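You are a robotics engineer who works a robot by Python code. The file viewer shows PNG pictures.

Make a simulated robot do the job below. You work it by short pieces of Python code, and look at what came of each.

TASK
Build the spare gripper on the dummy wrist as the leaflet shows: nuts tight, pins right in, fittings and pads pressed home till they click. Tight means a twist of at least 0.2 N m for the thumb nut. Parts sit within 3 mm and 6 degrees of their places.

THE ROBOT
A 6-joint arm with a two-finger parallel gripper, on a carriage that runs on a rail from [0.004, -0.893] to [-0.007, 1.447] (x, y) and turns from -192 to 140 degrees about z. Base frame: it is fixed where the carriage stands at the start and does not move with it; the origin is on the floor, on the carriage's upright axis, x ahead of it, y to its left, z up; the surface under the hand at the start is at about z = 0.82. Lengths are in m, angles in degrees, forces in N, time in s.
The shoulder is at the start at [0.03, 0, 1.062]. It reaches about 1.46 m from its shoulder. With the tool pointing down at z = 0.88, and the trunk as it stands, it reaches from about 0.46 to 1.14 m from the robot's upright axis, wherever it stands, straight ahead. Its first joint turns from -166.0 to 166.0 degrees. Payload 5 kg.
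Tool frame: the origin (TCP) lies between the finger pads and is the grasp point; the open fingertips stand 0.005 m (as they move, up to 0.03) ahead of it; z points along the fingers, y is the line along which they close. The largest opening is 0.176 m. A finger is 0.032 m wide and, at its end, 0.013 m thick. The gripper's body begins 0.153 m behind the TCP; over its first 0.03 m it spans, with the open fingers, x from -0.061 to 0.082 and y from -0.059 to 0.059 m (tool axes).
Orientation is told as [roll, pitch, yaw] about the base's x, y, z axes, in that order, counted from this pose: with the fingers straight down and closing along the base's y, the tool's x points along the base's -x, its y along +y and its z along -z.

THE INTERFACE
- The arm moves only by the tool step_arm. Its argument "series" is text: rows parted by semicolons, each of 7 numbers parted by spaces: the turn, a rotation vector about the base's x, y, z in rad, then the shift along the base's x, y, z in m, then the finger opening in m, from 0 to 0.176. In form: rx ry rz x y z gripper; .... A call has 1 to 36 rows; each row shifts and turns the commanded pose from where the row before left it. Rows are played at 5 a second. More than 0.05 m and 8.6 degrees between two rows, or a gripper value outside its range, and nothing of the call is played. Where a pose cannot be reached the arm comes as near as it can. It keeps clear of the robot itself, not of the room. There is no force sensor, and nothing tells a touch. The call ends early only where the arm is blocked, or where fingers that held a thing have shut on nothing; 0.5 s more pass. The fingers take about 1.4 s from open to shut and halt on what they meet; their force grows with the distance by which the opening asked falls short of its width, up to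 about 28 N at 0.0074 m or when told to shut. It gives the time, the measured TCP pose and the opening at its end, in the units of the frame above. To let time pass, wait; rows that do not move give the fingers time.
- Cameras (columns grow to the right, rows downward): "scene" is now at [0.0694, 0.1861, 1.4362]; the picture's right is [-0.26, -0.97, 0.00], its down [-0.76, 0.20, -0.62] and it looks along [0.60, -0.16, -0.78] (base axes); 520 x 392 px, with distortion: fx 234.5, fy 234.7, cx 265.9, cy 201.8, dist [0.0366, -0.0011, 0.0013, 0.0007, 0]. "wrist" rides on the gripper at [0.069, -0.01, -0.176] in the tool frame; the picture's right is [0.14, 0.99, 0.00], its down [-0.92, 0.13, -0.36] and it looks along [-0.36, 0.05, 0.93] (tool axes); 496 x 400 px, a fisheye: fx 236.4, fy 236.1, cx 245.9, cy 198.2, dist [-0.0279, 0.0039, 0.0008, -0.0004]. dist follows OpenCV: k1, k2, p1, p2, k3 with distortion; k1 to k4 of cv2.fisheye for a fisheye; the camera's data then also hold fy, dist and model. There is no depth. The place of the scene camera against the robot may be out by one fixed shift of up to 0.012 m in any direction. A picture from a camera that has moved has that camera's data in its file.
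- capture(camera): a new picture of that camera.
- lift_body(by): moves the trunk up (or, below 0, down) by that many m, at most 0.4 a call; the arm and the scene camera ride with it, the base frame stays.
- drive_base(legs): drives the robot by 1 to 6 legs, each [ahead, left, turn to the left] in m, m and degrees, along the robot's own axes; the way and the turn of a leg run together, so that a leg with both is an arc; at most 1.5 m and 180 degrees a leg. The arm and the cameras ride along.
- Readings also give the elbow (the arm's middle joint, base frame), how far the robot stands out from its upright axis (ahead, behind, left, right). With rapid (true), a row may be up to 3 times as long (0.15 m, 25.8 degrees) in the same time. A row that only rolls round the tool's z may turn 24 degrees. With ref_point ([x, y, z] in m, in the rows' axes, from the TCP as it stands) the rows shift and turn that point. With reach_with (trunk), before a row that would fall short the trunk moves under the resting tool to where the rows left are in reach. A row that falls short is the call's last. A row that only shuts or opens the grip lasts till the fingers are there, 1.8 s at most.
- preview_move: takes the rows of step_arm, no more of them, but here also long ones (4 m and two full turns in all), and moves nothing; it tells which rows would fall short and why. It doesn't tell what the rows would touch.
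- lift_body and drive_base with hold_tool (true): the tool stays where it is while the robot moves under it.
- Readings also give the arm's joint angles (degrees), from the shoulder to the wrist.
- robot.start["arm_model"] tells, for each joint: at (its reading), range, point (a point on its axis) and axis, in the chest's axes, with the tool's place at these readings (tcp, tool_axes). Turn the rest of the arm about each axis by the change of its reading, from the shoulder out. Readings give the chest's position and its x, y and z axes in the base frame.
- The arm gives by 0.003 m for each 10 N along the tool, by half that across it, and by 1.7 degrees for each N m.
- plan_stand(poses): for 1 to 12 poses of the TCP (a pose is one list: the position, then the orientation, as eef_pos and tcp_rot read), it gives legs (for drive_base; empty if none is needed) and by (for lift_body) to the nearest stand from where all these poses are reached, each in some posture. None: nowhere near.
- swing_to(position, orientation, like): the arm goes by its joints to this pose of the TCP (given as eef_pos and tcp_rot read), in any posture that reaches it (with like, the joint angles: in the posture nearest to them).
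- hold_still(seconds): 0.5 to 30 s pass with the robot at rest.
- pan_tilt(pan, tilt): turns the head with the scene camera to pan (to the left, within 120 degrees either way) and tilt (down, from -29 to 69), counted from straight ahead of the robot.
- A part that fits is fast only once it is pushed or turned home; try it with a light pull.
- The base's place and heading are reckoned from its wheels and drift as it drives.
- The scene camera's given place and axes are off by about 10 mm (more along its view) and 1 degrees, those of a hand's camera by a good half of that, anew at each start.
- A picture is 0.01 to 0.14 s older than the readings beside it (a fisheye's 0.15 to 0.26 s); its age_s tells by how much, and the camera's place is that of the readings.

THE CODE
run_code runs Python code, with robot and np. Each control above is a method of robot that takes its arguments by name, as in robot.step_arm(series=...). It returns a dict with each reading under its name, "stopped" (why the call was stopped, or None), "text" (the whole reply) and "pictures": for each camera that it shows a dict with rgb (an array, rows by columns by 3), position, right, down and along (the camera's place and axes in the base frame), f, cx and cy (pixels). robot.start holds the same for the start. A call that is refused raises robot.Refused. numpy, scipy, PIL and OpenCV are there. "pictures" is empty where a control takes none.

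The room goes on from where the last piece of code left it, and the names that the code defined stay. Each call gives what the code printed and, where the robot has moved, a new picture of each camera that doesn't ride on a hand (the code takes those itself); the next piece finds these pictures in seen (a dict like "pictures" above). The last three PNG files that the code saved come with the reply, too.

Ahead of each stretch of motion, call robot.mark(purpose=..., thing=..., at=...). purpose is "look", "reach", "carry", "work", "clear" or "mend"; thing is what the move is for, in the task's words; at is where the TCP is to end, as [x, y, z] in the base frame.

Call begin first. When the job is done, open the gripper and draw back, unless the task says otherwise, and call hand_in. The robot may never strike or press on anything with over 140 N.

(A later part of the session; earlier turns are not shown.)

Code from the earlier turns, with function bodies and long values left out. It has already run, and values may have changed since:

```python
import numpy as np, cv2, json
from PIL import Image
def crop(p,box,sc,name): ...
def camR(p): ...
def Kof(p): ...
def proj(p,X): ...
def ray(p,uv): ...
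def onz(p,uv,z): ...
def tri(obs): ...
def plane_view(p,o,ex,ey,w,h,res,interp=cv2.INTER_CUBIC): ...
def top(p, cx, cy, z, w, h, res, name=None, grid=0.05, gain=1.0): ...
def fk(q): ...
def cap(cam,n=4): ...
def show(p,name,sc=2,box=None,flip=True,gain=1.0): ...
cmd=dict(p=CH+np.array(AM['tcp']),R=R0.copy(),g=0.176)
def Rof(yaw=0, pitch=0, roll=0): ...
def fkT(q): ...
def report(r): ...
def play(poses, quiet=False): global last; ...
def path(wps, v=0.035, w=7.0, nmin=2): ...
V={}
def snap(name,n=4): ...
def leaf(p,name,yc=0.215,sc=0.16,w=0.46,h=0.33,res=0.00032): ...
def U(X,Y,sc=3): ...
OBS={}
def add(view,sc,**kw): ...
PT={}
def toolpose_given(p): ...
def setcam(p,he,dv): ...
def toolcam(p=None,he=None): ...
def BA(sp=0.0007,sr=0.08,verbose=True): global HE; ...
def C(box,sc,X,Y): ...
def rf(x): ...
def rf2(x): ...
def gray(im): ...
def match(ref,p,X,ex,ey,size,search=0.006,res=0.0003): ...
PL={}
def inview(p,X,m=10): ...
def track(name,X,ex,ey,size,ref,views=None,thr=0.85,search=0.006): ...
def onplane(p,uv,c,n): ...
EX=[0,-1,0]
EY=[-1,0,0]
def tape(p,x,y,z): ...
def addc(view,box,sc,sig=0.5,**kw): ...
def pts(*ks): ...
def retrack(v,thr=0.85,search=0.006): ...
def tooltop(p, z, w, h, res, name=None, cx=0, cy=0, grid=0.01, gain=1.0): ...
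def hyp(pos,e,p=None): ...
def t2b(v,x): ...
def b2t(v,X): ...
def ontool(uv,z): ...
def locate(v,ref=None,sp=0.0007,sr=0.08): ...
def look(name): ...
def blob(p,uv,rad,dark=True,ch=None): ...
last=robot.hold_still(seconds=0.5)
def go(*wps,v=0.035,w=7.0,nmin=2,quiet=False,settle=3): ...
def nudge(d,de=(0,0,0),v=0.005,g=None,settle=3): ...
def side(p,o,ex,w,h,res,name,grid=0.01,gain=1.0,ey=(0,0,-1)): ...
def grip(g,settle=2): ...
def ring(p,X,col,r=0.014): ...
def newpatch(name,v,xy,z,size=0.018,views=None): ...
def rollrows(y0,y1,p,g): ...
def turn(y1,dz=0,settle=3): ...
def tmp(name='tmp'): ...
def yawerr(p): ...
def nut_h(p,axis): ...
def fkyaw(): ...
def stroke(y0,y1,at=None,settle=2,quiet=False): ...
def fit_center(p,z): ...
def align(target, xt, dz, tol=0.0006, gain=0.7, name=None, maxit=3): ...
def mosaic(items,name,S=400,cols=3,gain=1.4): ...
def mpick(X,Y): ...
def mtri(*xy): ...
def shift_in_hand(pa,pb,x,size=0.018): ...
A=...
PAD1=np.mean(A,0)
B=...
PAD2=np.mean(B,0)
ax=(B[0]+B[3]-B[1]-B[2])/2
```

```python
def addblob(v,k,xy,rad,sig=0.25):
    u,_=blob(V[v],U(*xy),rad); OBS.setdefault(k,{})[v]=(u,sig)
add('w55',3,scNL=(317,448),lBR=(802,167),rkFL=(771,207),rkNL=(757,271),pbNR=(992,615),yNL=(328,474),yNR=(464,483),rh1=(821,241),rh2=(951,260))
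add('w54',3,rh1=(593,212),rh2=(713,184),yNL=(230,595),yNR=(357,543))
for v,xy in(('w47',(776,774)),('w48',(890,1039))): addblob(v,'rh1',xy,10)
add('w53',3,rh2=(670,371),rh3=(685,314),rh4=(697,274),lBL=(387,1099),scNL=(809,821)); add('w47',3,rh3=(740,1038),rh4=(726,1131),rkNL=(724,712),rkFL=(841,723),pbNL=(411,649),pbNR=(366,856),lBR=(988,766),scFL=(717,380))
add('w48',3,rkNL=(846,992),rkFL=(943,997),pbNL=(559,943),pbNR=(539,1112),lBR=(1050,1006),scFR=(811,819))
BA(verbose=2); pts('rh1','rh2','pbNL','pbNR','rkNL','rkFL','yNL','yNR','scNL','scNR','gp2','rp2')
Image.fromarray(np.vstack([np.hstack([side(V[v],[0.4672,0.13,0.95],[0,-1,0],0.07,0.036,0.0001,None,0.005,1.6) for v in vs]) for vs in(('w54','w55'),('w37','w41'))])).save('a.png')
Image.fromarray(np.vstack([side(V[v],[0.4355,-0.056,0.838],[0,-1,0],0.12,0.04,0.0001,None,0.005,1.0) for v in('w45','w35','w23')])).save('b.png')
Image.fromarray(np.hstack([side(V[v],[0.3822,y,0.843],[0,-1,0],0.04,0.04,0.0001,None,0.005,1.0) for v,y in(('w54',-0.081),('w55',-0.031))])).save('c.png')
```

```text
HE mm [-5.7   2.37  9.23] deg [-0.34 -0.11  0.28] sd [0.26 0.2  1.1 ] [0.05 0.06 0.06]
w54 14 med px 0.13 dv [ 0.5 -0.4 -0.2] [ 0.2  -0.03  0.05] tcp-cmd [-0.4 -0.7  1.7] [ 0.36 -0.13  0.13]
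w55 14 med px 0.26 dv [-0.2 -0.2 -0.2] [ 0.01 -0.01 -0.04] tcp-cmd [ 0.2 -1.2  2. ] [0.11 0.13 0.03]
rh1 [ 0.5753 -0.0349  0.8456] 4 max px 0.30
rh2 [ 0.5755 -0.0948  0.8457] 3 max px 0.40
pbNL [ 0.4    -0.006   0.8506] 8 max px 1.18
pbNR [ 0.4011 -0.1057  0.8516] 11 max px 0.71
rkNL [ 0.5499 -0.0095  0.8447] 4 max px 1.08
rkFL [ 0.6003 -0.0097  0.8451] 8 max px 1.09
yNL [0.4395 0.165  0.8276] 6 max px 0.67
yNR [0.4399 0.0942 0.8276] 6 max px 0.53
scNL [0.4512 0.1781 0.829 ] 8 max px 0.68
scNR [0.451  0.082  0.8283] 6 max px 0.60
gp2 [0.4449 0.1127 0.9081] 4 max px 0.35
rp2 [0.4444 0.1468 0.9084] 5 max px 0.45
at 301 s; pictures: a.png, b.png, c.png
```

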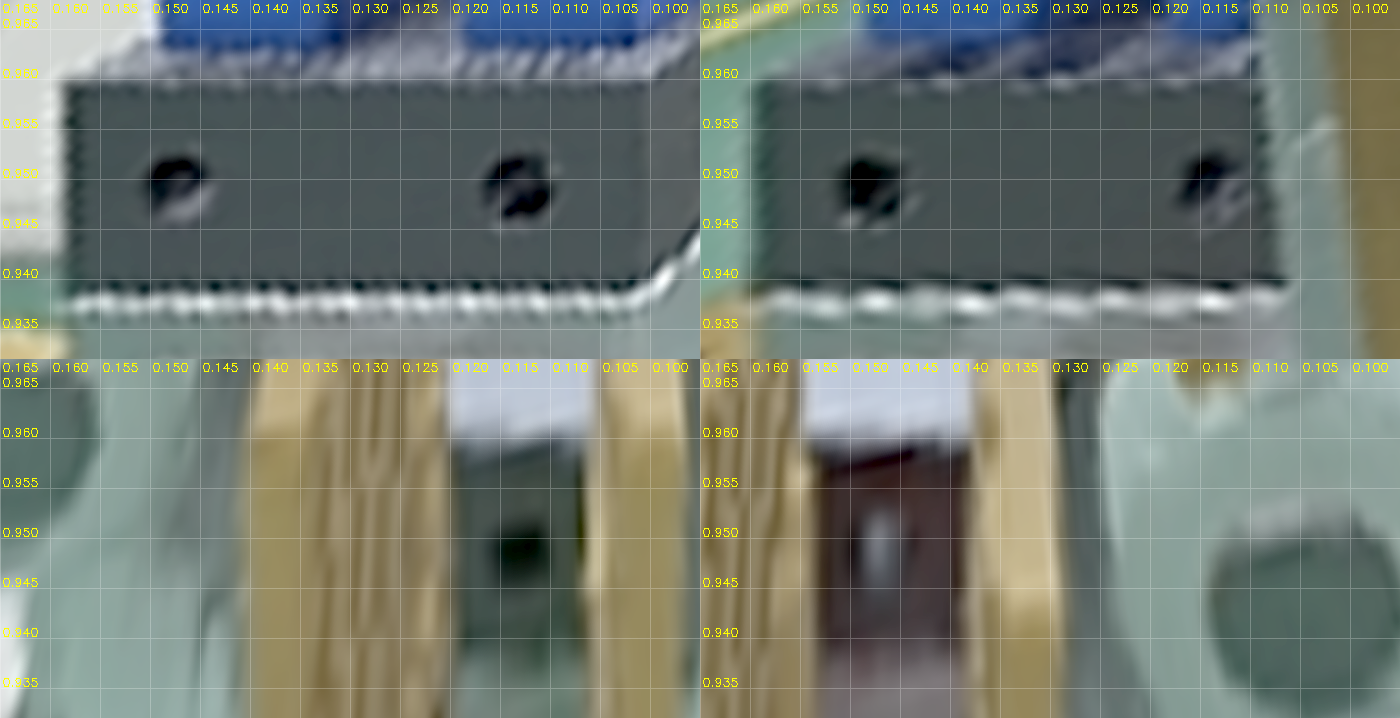

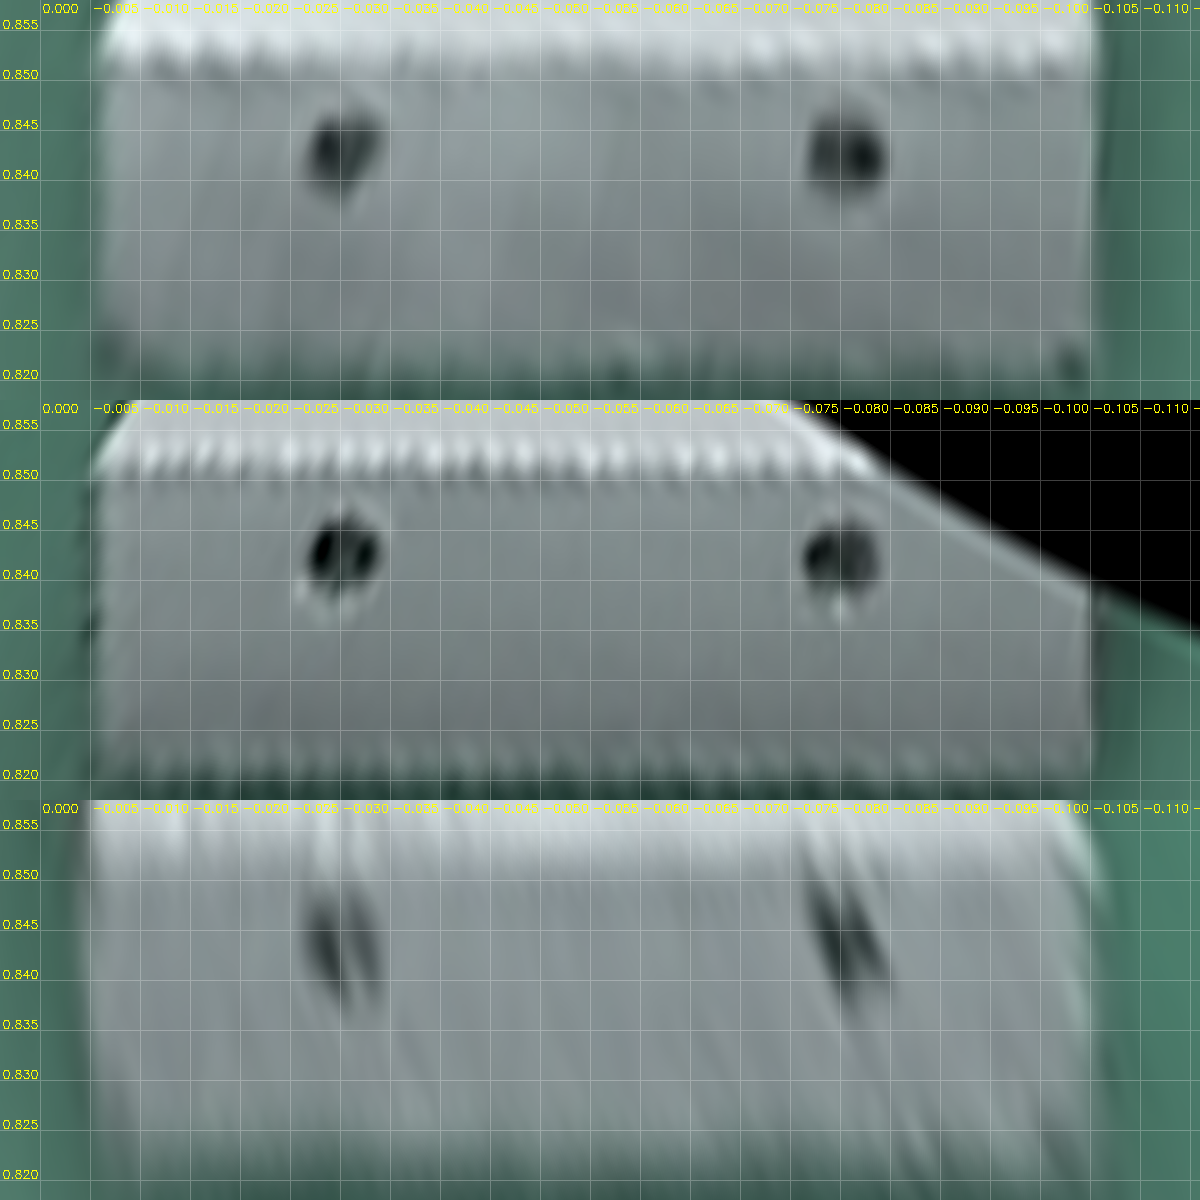

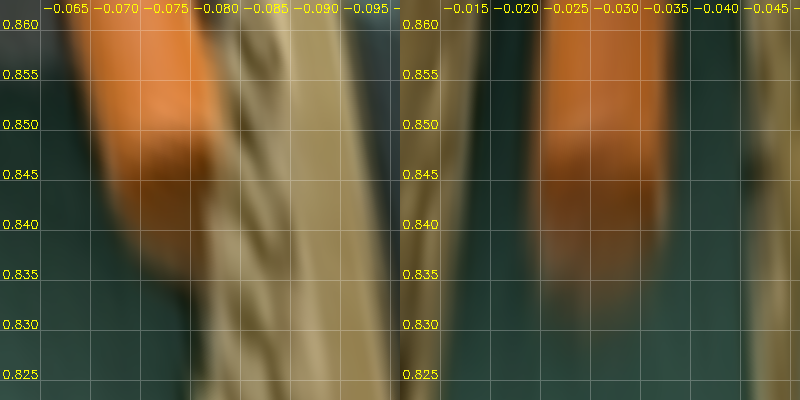

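```python
for k,sz in(('rh1',0.024),('rh2',0.024),('yNL',0.012),('yNR',0.012),('rkFL',0.018)):
    track(k+'u',PT[k],EX,EY,sz,'w55',views=['w54'],thr=0.9); PT[k+'u']=PT[k].copy()
X,e=tri([(V['w55'],U(1357,440)),(V['w39'],U(1080,674)),(V['w35'],U(1266,969)),(V['w29'],U(438,794))]); print(X,e); track('whl',X,EX,EY,0.024,'w39',views=['w55','w35','w29','w53'],thr=0.8); PT['whl']=X
nudge([0.0017,0.0012,-0.0235],v=0.012,g=0.023,settle=2); look('w56')
d=np.array([0.381,-0.0306])-V['w56']['tp'][:2]; print(d)
if abs(d[1])>0.0008: nudge([0,d[1],0],settle=0)
grip(0.0,2); look('w57'); assert 0.012<last['finger_gap']<0.017
print(b2t('w57',[[0.4003,-0.0305,0.8416],[0.4363,-0.0302,0.8417]]))
tooltop(V['w57'],V['w57']['tp'][2]-0.8417,0.05,0.08,0.0001,'a.png',cx=0.025,gain=1.3,grid=0.005)
robot.mark(purpose='carry',thing='left pin',at=[0.408,0.113,0.971])
nudge([-0.043,-0.0003,0.0003],v=0.009,settle=2); look('w58')
tooltop(V['w58'],V['w57']['tp'][2]-0.8417,0.05,0.08,0.0001,'b.png',cx=0.025,gain=1.3,grid=0.005)
```

```text
[ 0.52615148 -0.31999796  0.84999467] [[0.2, 0.2], [0.1, 0.2], [0.1, -0.3], [0.3, -0.5]]
t 302.6 cmd [ 0.3807 -0.0298  0.8625] | eef-cmd mm [ 0.3 -1.1  1. ] fk-cmd [ 0.5 -1.4  1.2] rot err [0.03 0.11 0.19] rot [0.1, 0.2, 0.6] gap 0.0229 q [45.2, 25.1, 0.0, 137.2, -0.2, 17.8, -45.6] trunk -0.029 stopped None
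w56 11 pts; tcp [ 0.3801 -0.0298  0.8644] tcp-cmd [-0.6  0.   1.9] rot [0.04 0.18 0.04] dv [-0.5 -0.9  0.5]
[ 0.00094067 -0.00084072]
t 303.3 cmd [ 0.3807 -0.0306  0.8625] | eef-cmd mm [ 0.8 -0.9  0.3] fk-cmd [ 0.3 -1.3  0.6] rot err [0.12 0.16 0.1 ] rot [0.1, 0.2, 0.6] gap 0.0229 q [45.3, 25.2, 0.0, 137.1, -0.1, 17.9, -45.7] trunk -0.029 stopped None
t 304.5 cmd [ 0.3807 -0.0306  0.8625] | eef-cmd mm [ 0.7 -0.8  0.3] fk-cmd [ 0.3 -1.3  0.6] rot err [0.12 0.16 0.1 ] rot [0.1, 0.2, 0.6] gap 0.0136 q [45.3, 25.2, 0.0, 137.1, -0.1, 17.9, -45.7] trunk -0.029 stopped None
w57 9 pts; tcp [ 0.3809 -0.0307  0.8646] tcp-cmd [ 0.2 -0.   2.1] rot [0.1  0.24 0.1 ] dv [1.2 0.  0.8]
[[-1.95011435e-02 -3.39185072e-05  2.28849193e-02]
 [-5.55016683e-02 -4.71499436e-05  2.26358430e-02]]
t 306.4 cmd [ 0.3377 -0.0309  0.8628] | eef-cmd mm [ 1.3 -1.3  2.1] fk-cmd [ 1.1 -2.1  2. ] rot err [0.04 0.1  0.1 ] rot [0.1, 0.2, 0.6] gap 0.0136 q [49.0, 23.8, 0.0, 140.4, -0.2, 15.9, -49.3] trunk -0.029 stopped None
w58 8 pts; tcp [ 0.3383 -0.0314  0.8653] tcp-cmd [ 0.6 -0.5  2.5] rot [0.11 0.07 0.09] dv [-0.4  0.7  0.2]
at 306 s; pictures: scene, a.png, b.png
```

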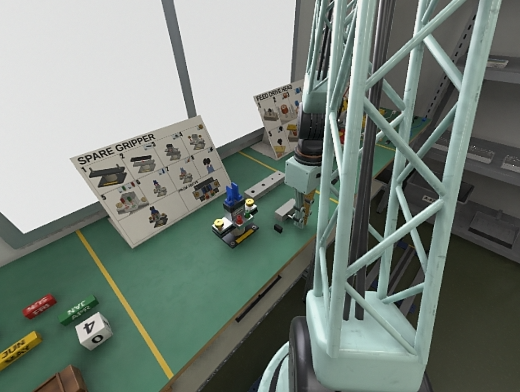

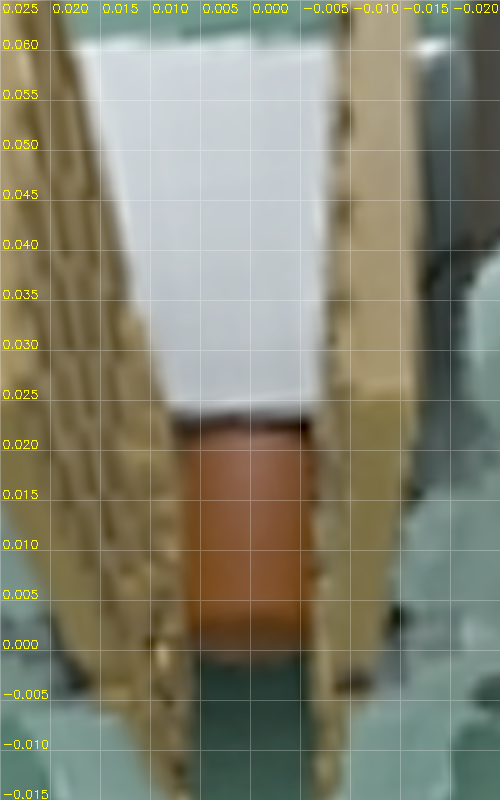

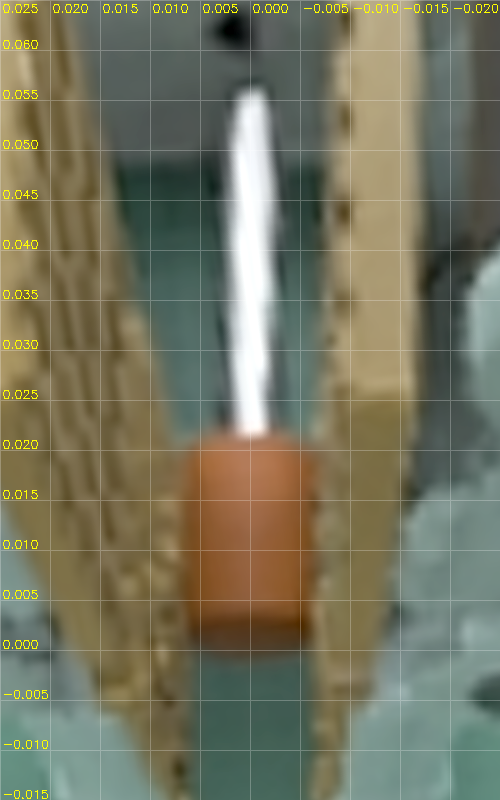

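```python
tip=np.array([-0.0555,-0.0001,0.0227]); HL=np.array([0.4670,0.1471,0.949]); HR=np.array([0.4672,0.1131,0.949])
robot.mark(purpose='carry',thing='left pin',at=[0.407,0.147,0.9717])
go(([0.338,-0.025,0.89],None,None),([0.375,0.10,0.968],None,None),([0.395,0.143,0.972],None,None),([0.4055,0.1468,0.9703],0.2,None),v=0.032,settle=2)
look('w59'); print(t2b('w59',tip)-HL)
show(V['w59'],'a.png',3); tooltop(V['w59'],tip[2],0.05,0.08,0.0001,'b.png',cx=0.035,gain=1.5,grid=0.005)
S=cap('scene'); show(S,'c.png',10,(205,170,285,250),flip=False)
```

```text
t 308.7 cmd [0.4055 0.1468 0.9703] | eef-cmd mm [-0.3 -2.3  0.4] fk-cmd [-1.1 -2.7  1.1] rot err [0.13 0.16 0.32] rot [0.1, 0.2, 0.6] gap 0.0136 q [25.7, 9.6, 0.0, 141.6, 0.1, 29.0, -26.3] trunk -0.029 stopped None
w59 19 pts; tcp [0.4049 0.1457 0.9727] tcp-cmd [-0.6 -1.1  2.4] rot [-0.09  0.61  0.25] dv [-0.   0.2 -0.5]
[-0.00684044 -0.00111539  0.00036718]
at 309 s; pictures: scene, a.png, b.png, c.png
```

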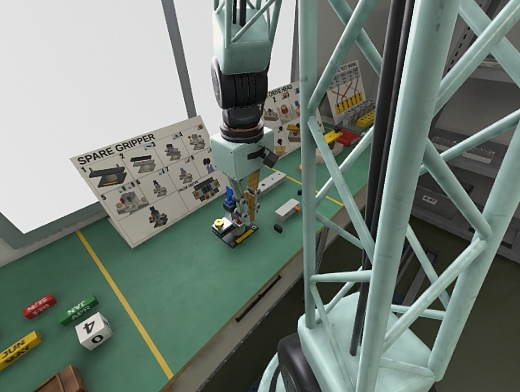

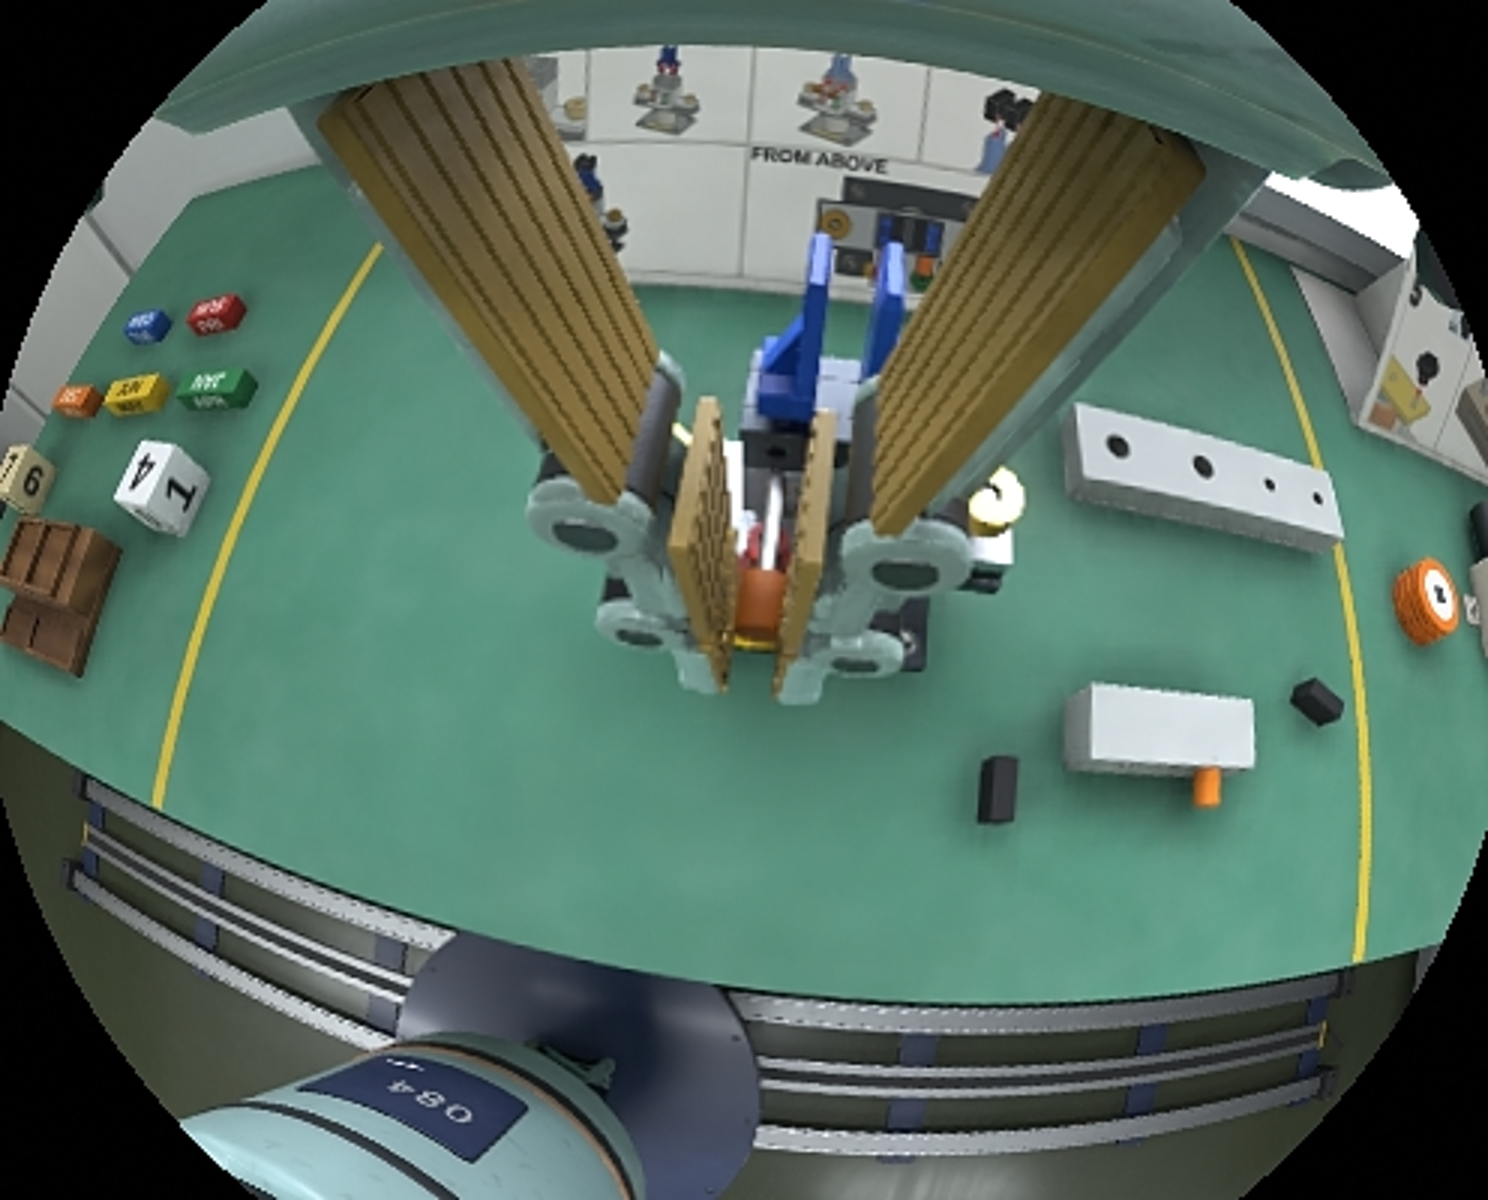

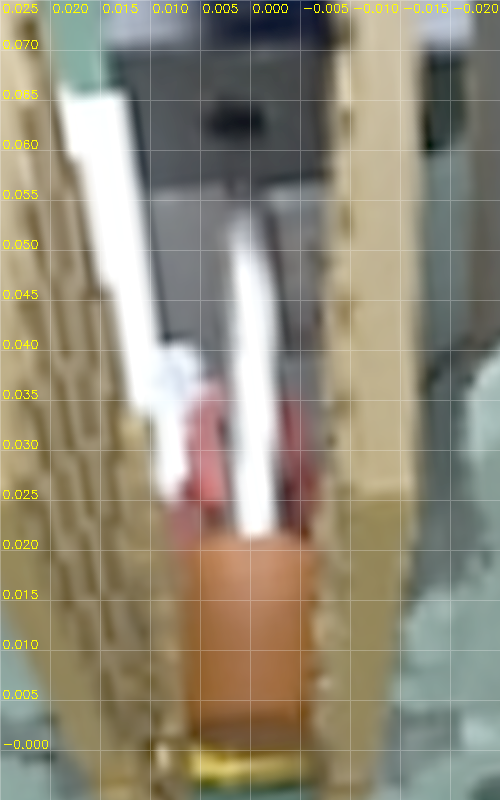

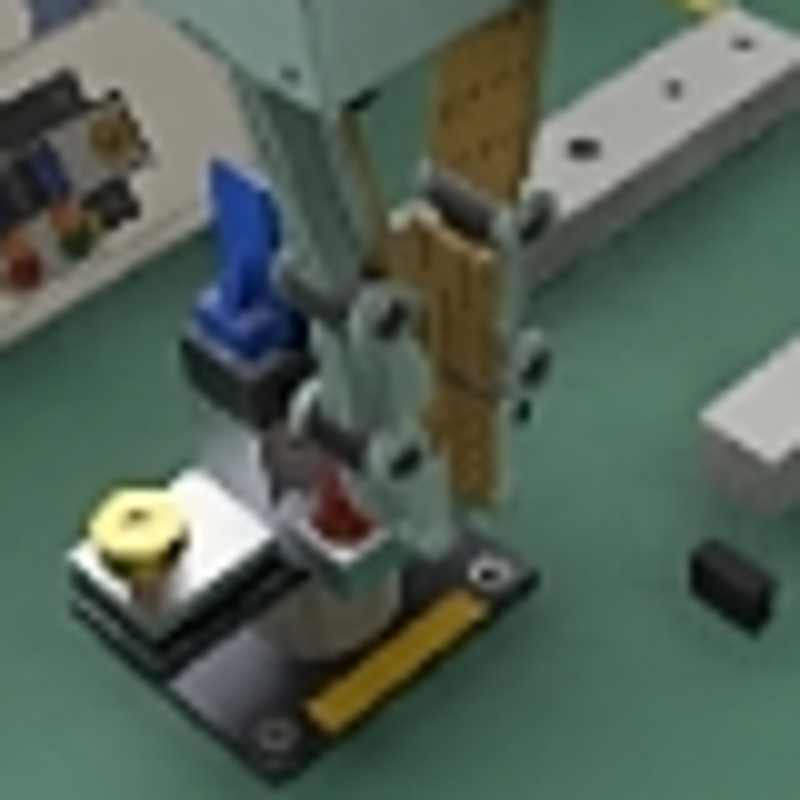

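```python
add('w59',3,rh1=(1119,446),rh2=(1203,467),rh3=(1271,485),rh4=(1318,498),pbNL=(1088,765),pbNR=(1254,768),rkFL=(1077,404),rkNL=(1083,472))
print([(k,np.round(proj(V['w59'],PT[k])[0]-OBS[k]['w59'][0],1).tolist()) for k in OBS if 'w59' in OBS[k] and k in PT])
BA(verbose=4); print(t2b('w59',tip)-HL, b2t('w57',[0.4363,-0.0302,0.8417]))
```

```text
[('rh3', [0.5, 0.4]), ('rh4', [0.3, -0.0]), ('L8', [-0.1, -0.0]), ('L9', [-0.1, -0.1]), ('L11', [-0.0, -0.1]), ('L15', [-0.1, 0.0]), ('L16', [-0.1, -0.0]), ('M4', [-0.0, 0.1]), ('M9', [-0.0, 0.0]), ('M10', [-0.0, 0.0]), ('M15', [-0.0, 0.1]), ('rh3t', [-0.0, 0.1]), ('rh4t', [0.1, 0.0]), ('pbNL', [-0.8, 2.1]), ('pbNR', [-0.2, 0.6]), ('rkNL', [0.4, -1.6]), ('rkFL', [1.1, 0.6]), ('pbNRt', [-0.2, -0.1]), ('rkFLt', [0.3, -0.0]), ('ledget', [3.5, -2.0]), ('pbNLt', [0.0, -0.2]), ('rh1', [0.3, 0.0]), ('rh2', [0.1, 0.3]), ('rh1u', [-0.0, 0.0]), ('rh2u', [-0.0, 0.0]), ('rkFLu', [0.3, 0.1]), ('whl', [0.1, 0.1])]
HE mm [-5.72  2.39  9.23] deg [-0.33 -0.11  0.28] sd [0.26 0.2  1.1 ] [0.05 0.05 0.06]
w56 11 med px 0.11 dv [-0.4 -0.9  0.3] [ 0.03  0.05 -0.09] tcp-cmd [-0.6  0.1  1.8] [0.05 0.14 0.04]
w57 9 med px 0.10 dv [1.3 0.1 0.7] [ 0.04 -0.06  0.03] tcp-cmd [ 0.2 -0.   1.9] [0.11 0.19 0.1 ]
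w58 8 med px 0.07 dv [-0.1  0.7  0.2] [-0.02 -0.09  0.04] tcp-cmd [ 0.9 -0.4  2.4] [0.14 0.08 0.09]
w59 27 med px 0.11 dv [-0.  -0.  -0.7] [-0.22  0.45  0.  ] tcp-cmd [-0.6 -1.3  2.2] [-0.05  0.58  0.28]
[-0.00685705 -0.00125219  0.00025544] [-5.54504082e-02 -6.32503123e-05  2.24895748e-02]
at 309 s; pictures: none, as the robot has not moved
```

```python
PL.pop('ledget'); OBS['ledget'].pop('w59'); PL.pop('rp2t'); OBS['pbNL'].pop('w59'); OBS['rkNL'].pop('w59'); tip[2]=0.0225
nudge([0.0045,0.0009,-0.0003],v=0.004,settle=3); look('w60'); print(t2b('w60',tip)-HL)
tooltop(V['w60'],tip[2],0.05,0.08,0.0001,'b.png',cx=0.035,gain=1.5,grid=0.005)
```

```text
t 310.0 cmd [0.41   0.1477 0.97  ] | eef-cmd mm [ 0.4 -0.5  1.3] fk-cmd [-0.4 -2.   1.1] rot err [0.13 0.16 0.22] rot [0.1, 0.2, 0.6] gap 0.0136 q [25.2, 9.9, 0.0, 141.2, 0.1, 29.1, -25.7] trunk -0.029 stopped None
w60 20 pts; tcp [0.4106 0.1475 0.9727] tcp-cmd [ 0.6 -0.2  2.7] rot [0.09 0.22 0.29] dv [-0.2  0.2  0.2]
[-0.00100384  0.00080944  0.00098905]
at 310 s; pictures: scene, b.png
```

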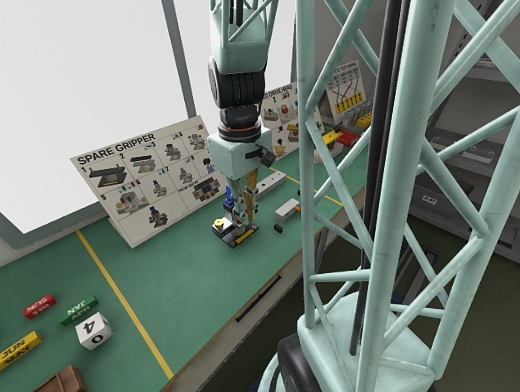

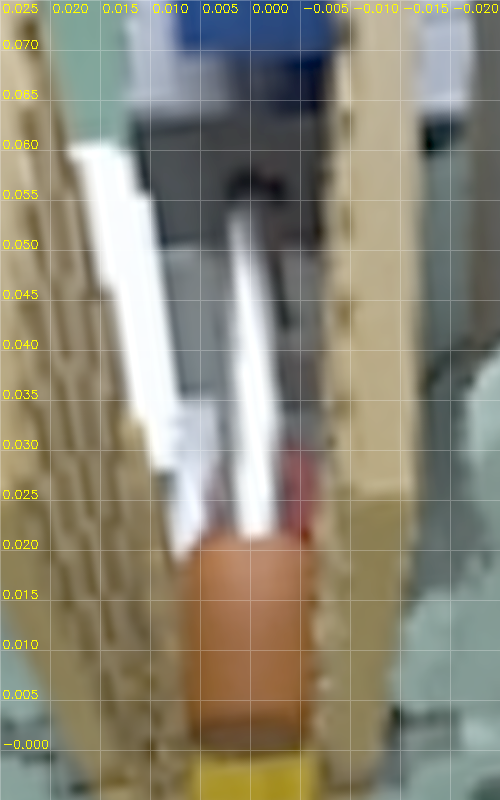

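```python
robot.mark(purpose='work',thing='left pin',at=[0.448,0.147,0.9715])
p0=cmd['p']+[0,-0.0006,-0.001]
go((p0+[0.0005,0,0],None,None),(p0+[0.006,0,0],None,None),v=0.002,settle=2); p=tmp()
def tipof(p): return p['tp']+p['tR']@tip
print(tipof(p)-HL); ims=[tooltop(p,tip[2],0.04,0.08,0.0001,None,cx=0.035,gain=1.5,grid=0.005)]
if (tipof(p)-HL)[0]>0.003:
    nudge([0.010,0,0],v=0.003,settle=2); p=tmp(); print(tipof(p)-HL); ims.append(tooltop(p,tip[2],0.04,0.08,0.0001,None,cx=0.035,gain=1.5,grid=0.005))
Image.fromarray(np.hstack(ims)).save('a.png')
```

```text
t 311.5 cmd [0.416  0.1471 0.969 ] | eef-cmd mm [-0.9 -1.3  0.1] fk-cmd [-1.1 -1.6  0.5] rot err [ 0.13 -0.06  0.34] rot [0.1, -0.1, 0.5] gap 0.0136 q [25.0, 10.3, 0.0, 140.9, 0.3, 28.8, -25.8] trunk -0.029 stopped None
tmp 20 pts; tcp [0.4155 0.1469 0.9708] tcp-cmd [-0.5 -0.2  1.8] rot [0.14 0.08 0.36] dv [ 1.7 -0.1  1.1]
[ 0.00395994  0.00033701 -0.00076681]
t 313.0 cmd [0.426  0.1471 0.969 ] | eef-cmd mm [-0.6 -0.3  0.5] fk-cmd [-1.6 -0.3  0.5] rot err [-0.17 -0.03 -0.04] rot [-0.1, -0.1, 0.1] gap 0.0136 q [24.1, 10.8, 0.0, 140.1, -0.3, 29.0, -24.0] trunk -0.029 stopped None
tmp 20 pts; tcp [0.4256 0.1486 0.9711] tcp-cmd [-0.4  1.5  2.1] rot [-0.17  0.17 -0.19] dv [0.4 0.5 0.3]
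[ 0.01400348  0.00138051 -0.00055608]
at 313 s; pictures: scene, a.png
```

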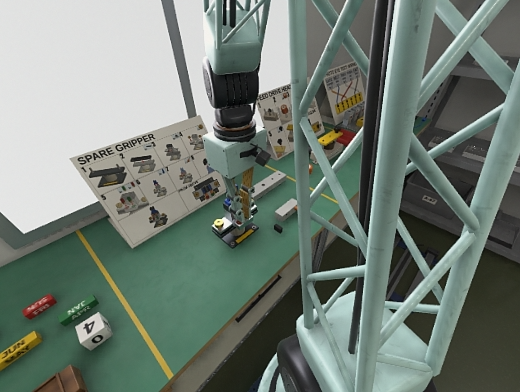

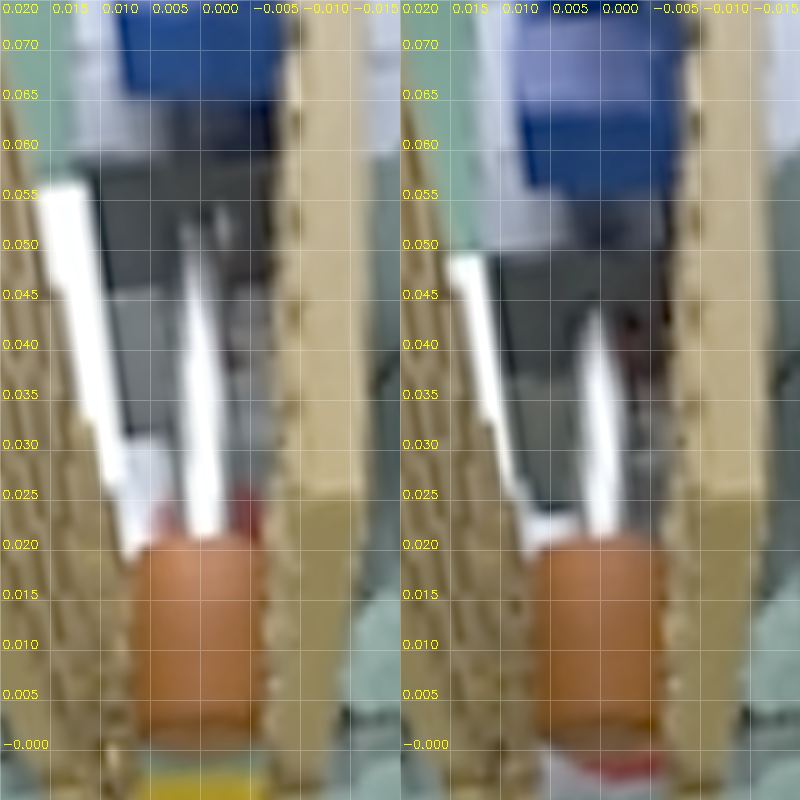

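```python
p0=cmd['p'].copy()
go((p0+[0.004,-0.0007,0.0003],None,None),(p0+[0.0238,-0.0007,0.0003],None,None),v=0.004,settle=2); p=tmp(); print(tipof(p)-HL)
tooltop(p,tip[2],0.04,0.08,0.0001,'a.png',cx=0.025,gain=1.5,grid=0.005)
```

```text
t 315.1 cmd [0.4498 0.1464 0.9693] | eef-cmd mm [-1.2 -1.7  2. ] fk-cmd [-1.3 -1.1  0.9] rot err [-0.01  0.11  0.19] rot [0.0, 0.1, 0.4] gap 0.0136 q [23.1, 12.3, 0.0, 137.5, -0.1, 30.3, -23.4] trunk -0.029 stopped None
tmp 19 pts; tcp [0.4484 0.147  0.9711] tcp-cmd [-1.4  0.6  1.8] rot [0.07 0.24 0.15] dv [-0.3  1.5  0.6]
[ 0.0367923   0.00013059 -0.00060396]
at 315 s; pictures: scene, a.png
```

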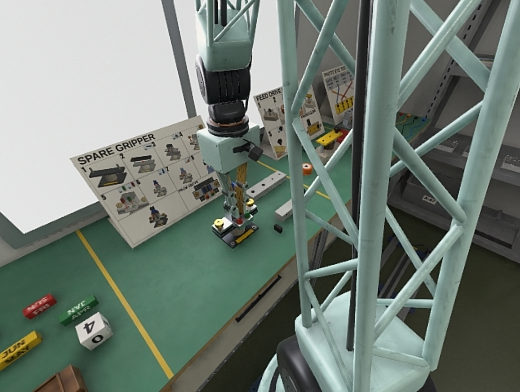

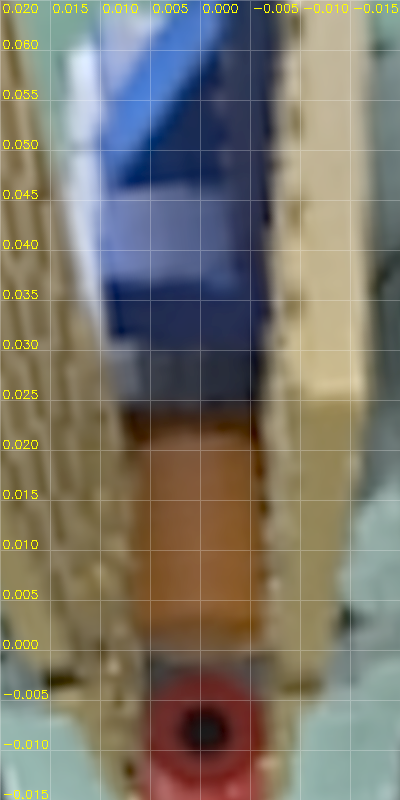

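```python
robot.mark(purpose='clear',thing='left pin',at=[0.42,0.146,0.98])
grip(0.023,0)
robot.mark(purpose='reach',thing='second pin',at=[0.3815,-0.0805,0.864])
go(([0.425,0.145,0.982],None,0.024),([0.40,0.08,0.98],None,0.026),([0.381,-0.065,0.915],0.4,None),([0.3805,-0.0802,0.886],0.4,None),v=0.04,settle=2)
look('w61'); top(V['w61'],0.39,-0.08,0.8417,0.06,0.06,0.0001,'a.png',0.005,1.3); show(V['w61'],'b.png',3)
```

```text
t 315.9 cmd [0.4498 0.1464 0.9693] | eef-cmd mm [ 0.  -1.  -0.6] fk-cmd [ 0.4 -0.9 -0.3] rot err [-0.01  0.11  0.19] rot [0.0, 0.2, 0.4] gap 0.0236 q [23.0, 12.5, 0.0, 137.4, -0.1, 30.2, -23.3] trunk -0.029 stopped None
t 318.2 cmd [ 0.3805 -0.0802  0.886 ] | eef-cmd mm [-1.7 -0.6  0.5] fk-cmd [-1.3 -1.6  0.2] rot err [0.08 0.06 0.  ] rot [0.2, 0.1, 0.4] gap 0.0265 q [49.2, 24.6, 0.0, 132.2, 0.0, 23.3, -49.6] trunk -0.029 stopped None
w61 9 pts; tcp [ 0.3789 -0.0793  0.8862] tcp-cmd [-1.6  0.9  0.2] rot [ 0.57  0.14 -0.1 ] dv [ 0.4  0.3 -0.6]
at 318 s; pictures: scene, a.png, b.png
```

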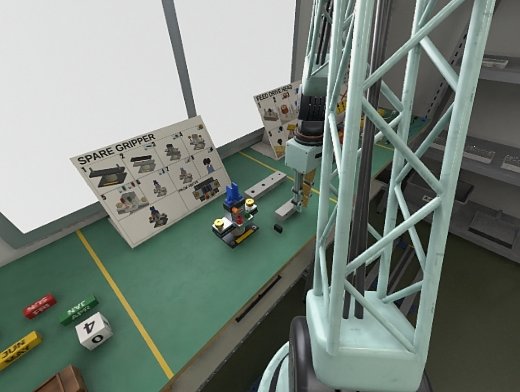

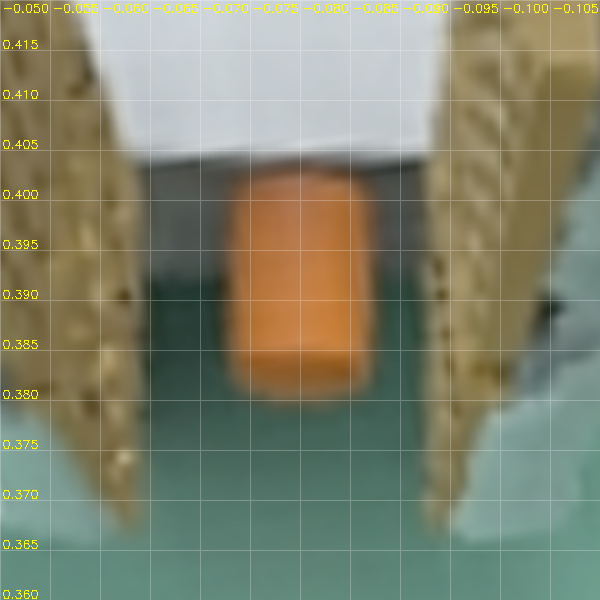

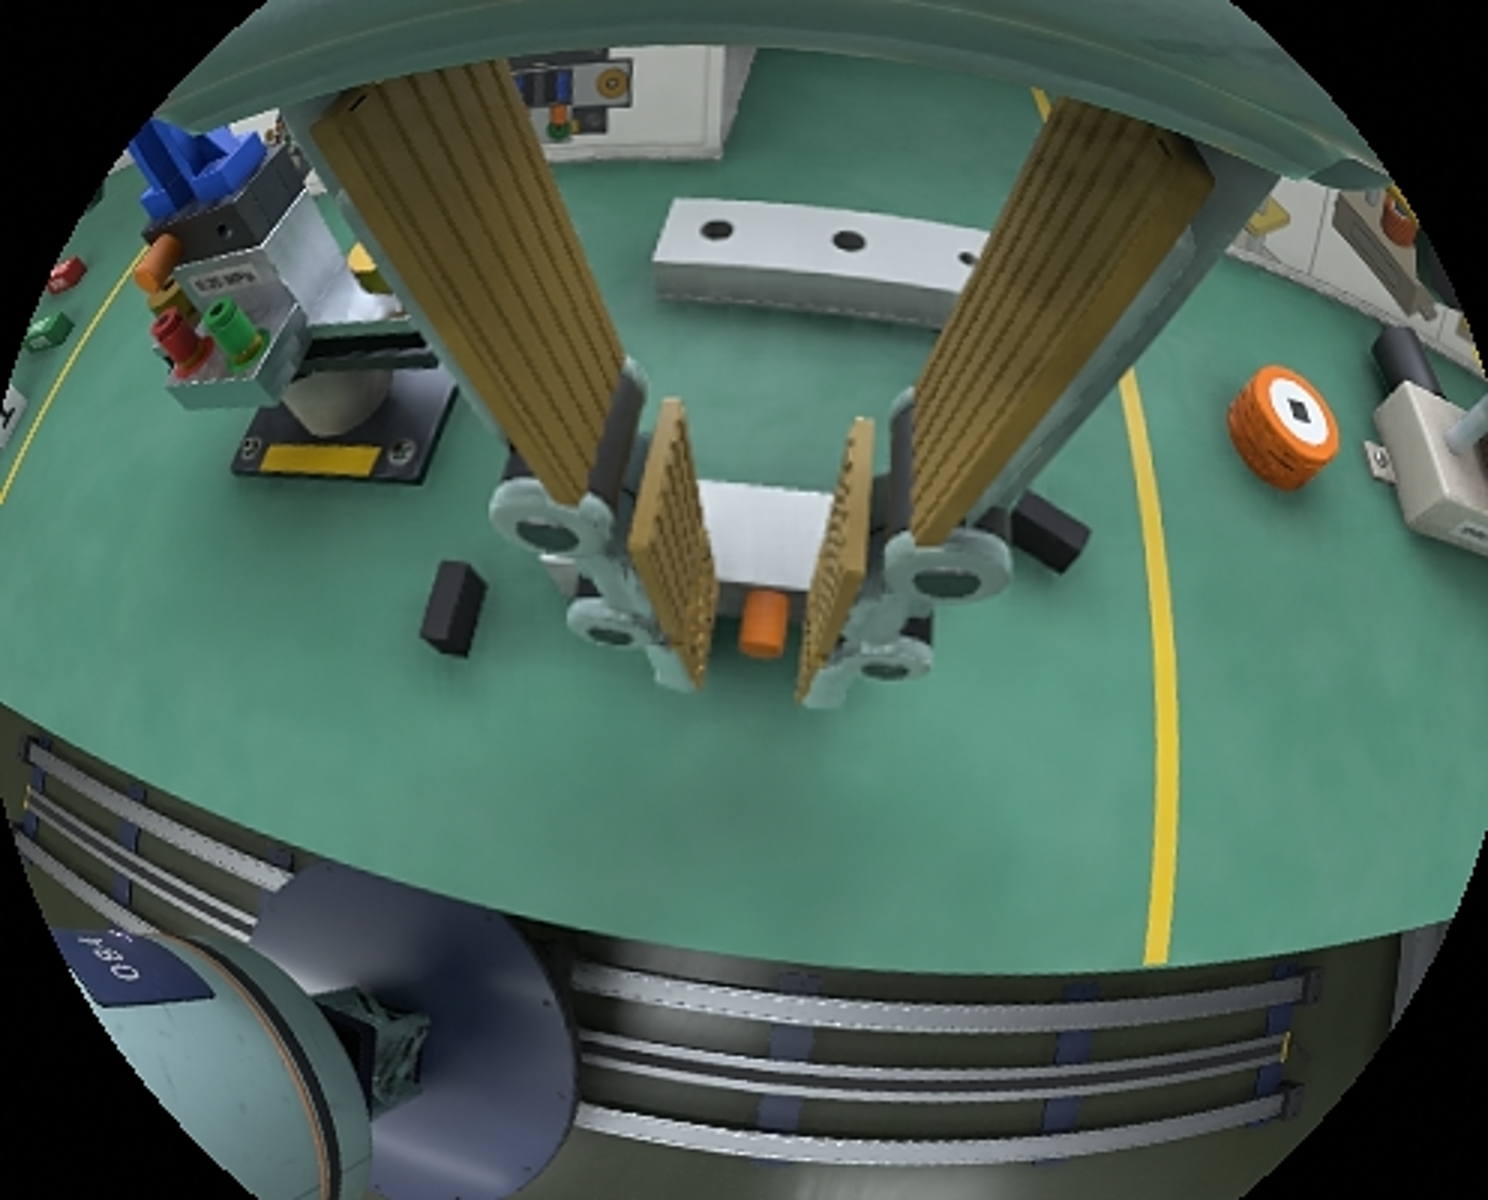

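```python
nudge([0.0010,0.0001,-0.0232],v=0.012,g=0.023,settle=2); look('w62')
d=np.array([0.3815,-0.0803])-V['w62']['tp'][:2]; print(d)
if abs(d[1])>0.001: nudge([0,d[1],0],settle=0)
grip(0.0,2); look('w63'); assert 0.012<last['finger_gap']<0.017
tip=b2t('w63',[0.4368,-0.080,0.8418]); print(tip); tip[1]=-0.0001
ims=[tooltop(V['w63'],tip[2],0.04,0.08,0.0001,None,cx=0.03,gain=1.5,grid=0.005)]
robot.mark(purpose='carry',thing='second pin',at=[0.408,0.113,0.971])
nudge([-0.043,-0.0003,0.0001],v=0.009,settle=0)
go(([0.339,-0.072,0.89],None,None),([0.372,0.06,0.966],None,None),([0.394,0.109,0.971],None,None),([0.4665+tip[0]-0.005,0.1131,0.949+tip[2]-0.0022],0.2,None),v=0.032,settle=3)
look('w64'); print(t2b('w64',tip)-HR)
ims.append(tooltop(V['w64'],tip[2],0.04,0.08,0.0001,None,cx=0.03,gain=1.5,grid=0.005)); Image.fromarray(np.hstack(ims)).save('a.png')
```

```text
t 319.6 cmd [ 0.3815 -0.0801  0.8628] | eef-cmd mm [-0.4  0.2  1. ] fk-cmd [ 0.4 -0.9  0.5] rot err [ 0.06  0.09 -0.  ] rot [0.1, 0.1, 0.4] gap 0.0234 q [48.9, 26.8, 0.0, 132.8, -0.1, 20.5, -49.2] trunk -0.029 stopped None
w62 8 pts; tcp [ 0.3814 -0.079   0.8633] tcp-cmd [-0.1  1.1  0.5] rot [ 0.11  0.17 -0.01] dv [ 0.4  0.2 -0.1]
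[ 0.00014602 -0.00134474]
t 320.3 cmd [ 0.3815 -0.0814  0.8628] | eef-cmd mm [-0.4 -1.4  0. ] fk-cmd [ 0.5 -1.   0.3] rot err [0.13 0.15 0.1 ] rot [0.1, 0.1, 0.4] gap 0.0234 q [49.0, 26.9, 0.0, 132.6, -0.1, 20.7, -49.4] trunk -0.029 stopped None
t 321.5 cmd [ 0.3815 -0.0814  0.8628] | eef-cmd mm [-0.4 -1.3 -0.1] fk-cmd [ 0.6 -0.9  0.3] rot err [0.16 0.13 0.  ] rot [0.1, 0.1, 0.4] gap 0.0138 q [49.0, 26.9, 0.0, 132.6, 0.0, 20.7, -49.4] trunk -0.029 stopped None
w63 7 pts; tcp [ 0.3815 -0.0813  0.864 ] tcp-cmd [-0.   0.1  1.2] rot [0.15 0.15 0.02] dv [ 0.7  0.2 -0.5]
[-0.05540908  0.00084664  0.02208518]
t 323.3 cmd [ 0.3385 -0.0817  0.8629] | eef-cmd mm [ 0.3 -0.5 -0.3] fk-cmd [-0.1 -1.  -1.1] rot err [0.14 0.14 0.1 ] rot [0.1, 0.1, 0.4] gap 0.0138 q [52.7, 25.8, 0.0, 135.9, -0.1, 18.5, -53.1] trunk -0.029 stopped None
t 326.0 cmd [0.4061 0.1131 0.9689] | eef-cmd mm [ 0.1 -1.8  0.8] fk-cmd [-0.7 -1.  -0.1] rot err [0.19 0.12 0.23] rot [0.1, 0.1, 0.4] gap 0.0138 q [29.5, 10.9, 0.0, 140.1, 0.2, 29.2, -30.1] trunk -0.029 stopped None
w64 18 pts; tcp [0.4057 0.113  0.9702] tcp-cmd [-0.4 -0.1  1.4] rot [0.21 0.17 0.19] dv [1.2 0.2 0.3]
[-0.00617022  0.00030561 -0.00100517]
at 326 s; pictures: scene, a.png
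```

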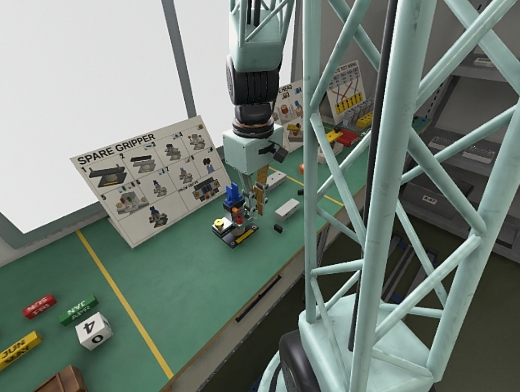

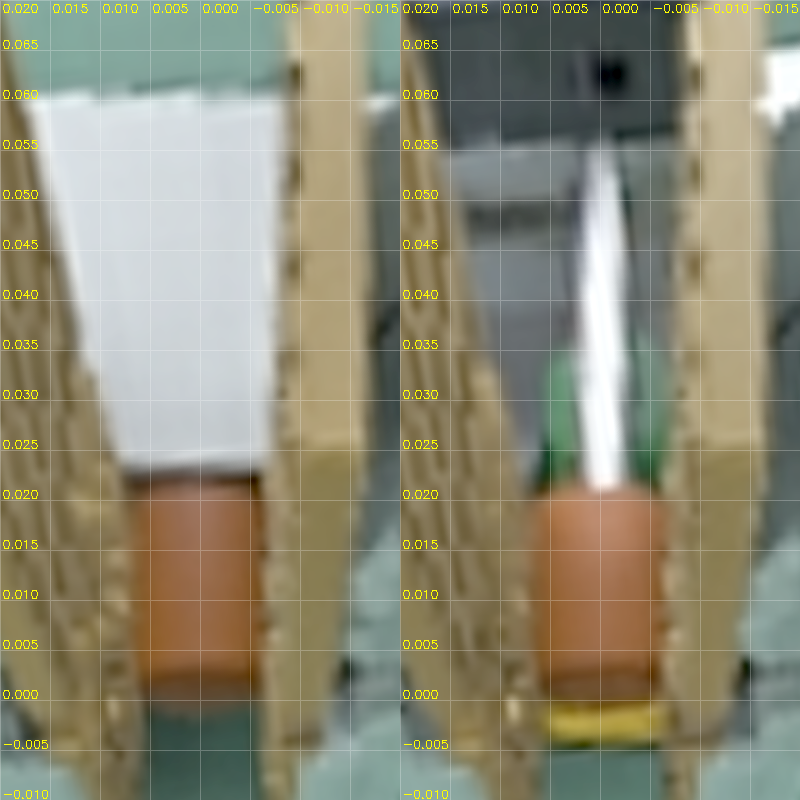

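```python
robot.mark(purpose='work',thing='second pin',at=[0.448,0.113,0.971])
p0=cmd['p']+[0,-0.0004,0.0007]
go((p0+[0.003,0,0],None,None),(p0+[0.011,0,0],None,None),v=0.003,settle=2); p=tmp(); e=tipof(p)-HR; print(e)
ims=[tooltop(p,tip[2],0.04,0.08,0.0001,None,cx=0.03,gain=1.5,grid=0.005)]
if e[0]>0.0035 and np.abs(shift_in_hand(V['w64'],p,np.array([-0.019,0,0.018]),0.009)[0]).max()<0.8:
    p0=cmd['p']+[0,-e[1]*0.7-0.0003,(-0.0003-e[2])*0.7]
    go((p0+[0.003,0,0],None,None),(p0+[0.0375-e[0],0,0],None,None),v=0.004,settle=2); p=tmp(); print(tipof(p)-HR)
    ims.append(tooltop(p,tip[2],0.04,0.08,0.0001,None,cx=0.03,gain=1.5,grid=0.005))
Image.fromarray(np.hstack(ims)).save('a.png')
```

```text
t 327.7 cmd [0.4171 0.1127 0.9696] | eef-cmd mm [-3.3 -0.6  0. ] fk-cmd [-3.8 -1.  -0.2] rot err [ 0.03  0.78 -0.29] rot [-0.1, 0.6, -0.1] gap 0.0138 q [28.7, 11.5, 0.0, 139.0, -0.7, 30.2, -28.0] trunk -0.029 stopped None
tmp 19 pts; tcp [0.4134 0.1136 0.9711] tcp-cmd [-3.7  0.9  1.5] rot [-0.05  0.89 -0.33] dv [-0.5 -0.3  0.9]
[ 0.0012682   0.00028132 -0.00081876]
at 328 s; pictures: scene, a.png
```

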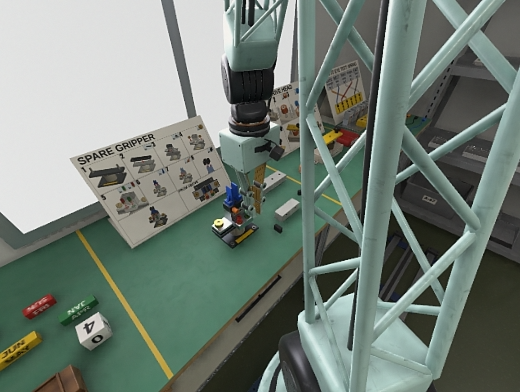

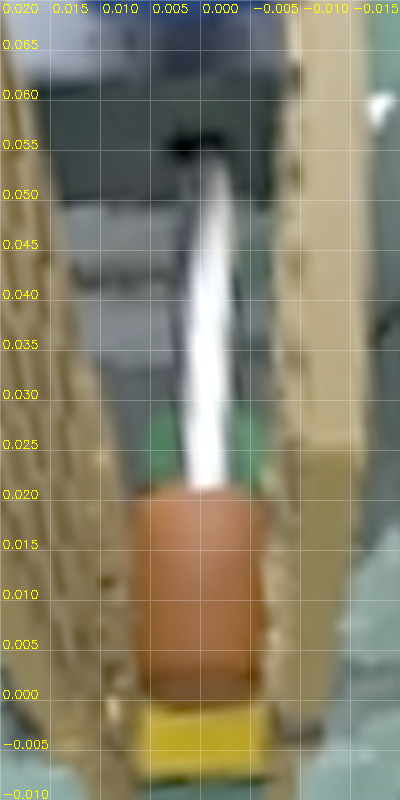

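```python
robot.mark(purpose='mend',thing='second pin',at=[0.411,0.113,0.972])
nudge([-0.006,0.0002,0.0012],v=0.003,settle=3); look('w65'); p=V['w65']; print(tipof(p)-HR)
Image.fromarray(np.hstack([tooltop(q,0.0223,0.03,0.055,0.00007,None,cx=0.043,gain=1.7,grid=0.005) for q in(V['w60'],V['w64'],p)])).save('a.png')
```

```text
t 329.2 cmd [0.4111 0.1129 0.9708] | eef-cmd mm [ 1.6 -1.5  1.9] fk-cmd [ 0.5 -1.1 -0.3] rot err [0.14 0.15 0.22] rot [0.2, 0.1, 0.4] gap 0.0138 q [29.1, 11.1, 0.0, 139.4, 0.1, 29.7, -29.6] trunk -0.029 stopped None
w65 21 pts; tcp [0.4119 0.1134 0.9719] tcp-cmd [0.8 0.5 1.1] rot [0.16 0.17 0.19] dv [0.7 0.4 0.2]
[3.28245430e-05 6.53286370e-04 6.19906633e-04]
at 329 s; pictures: scene, a.png
```

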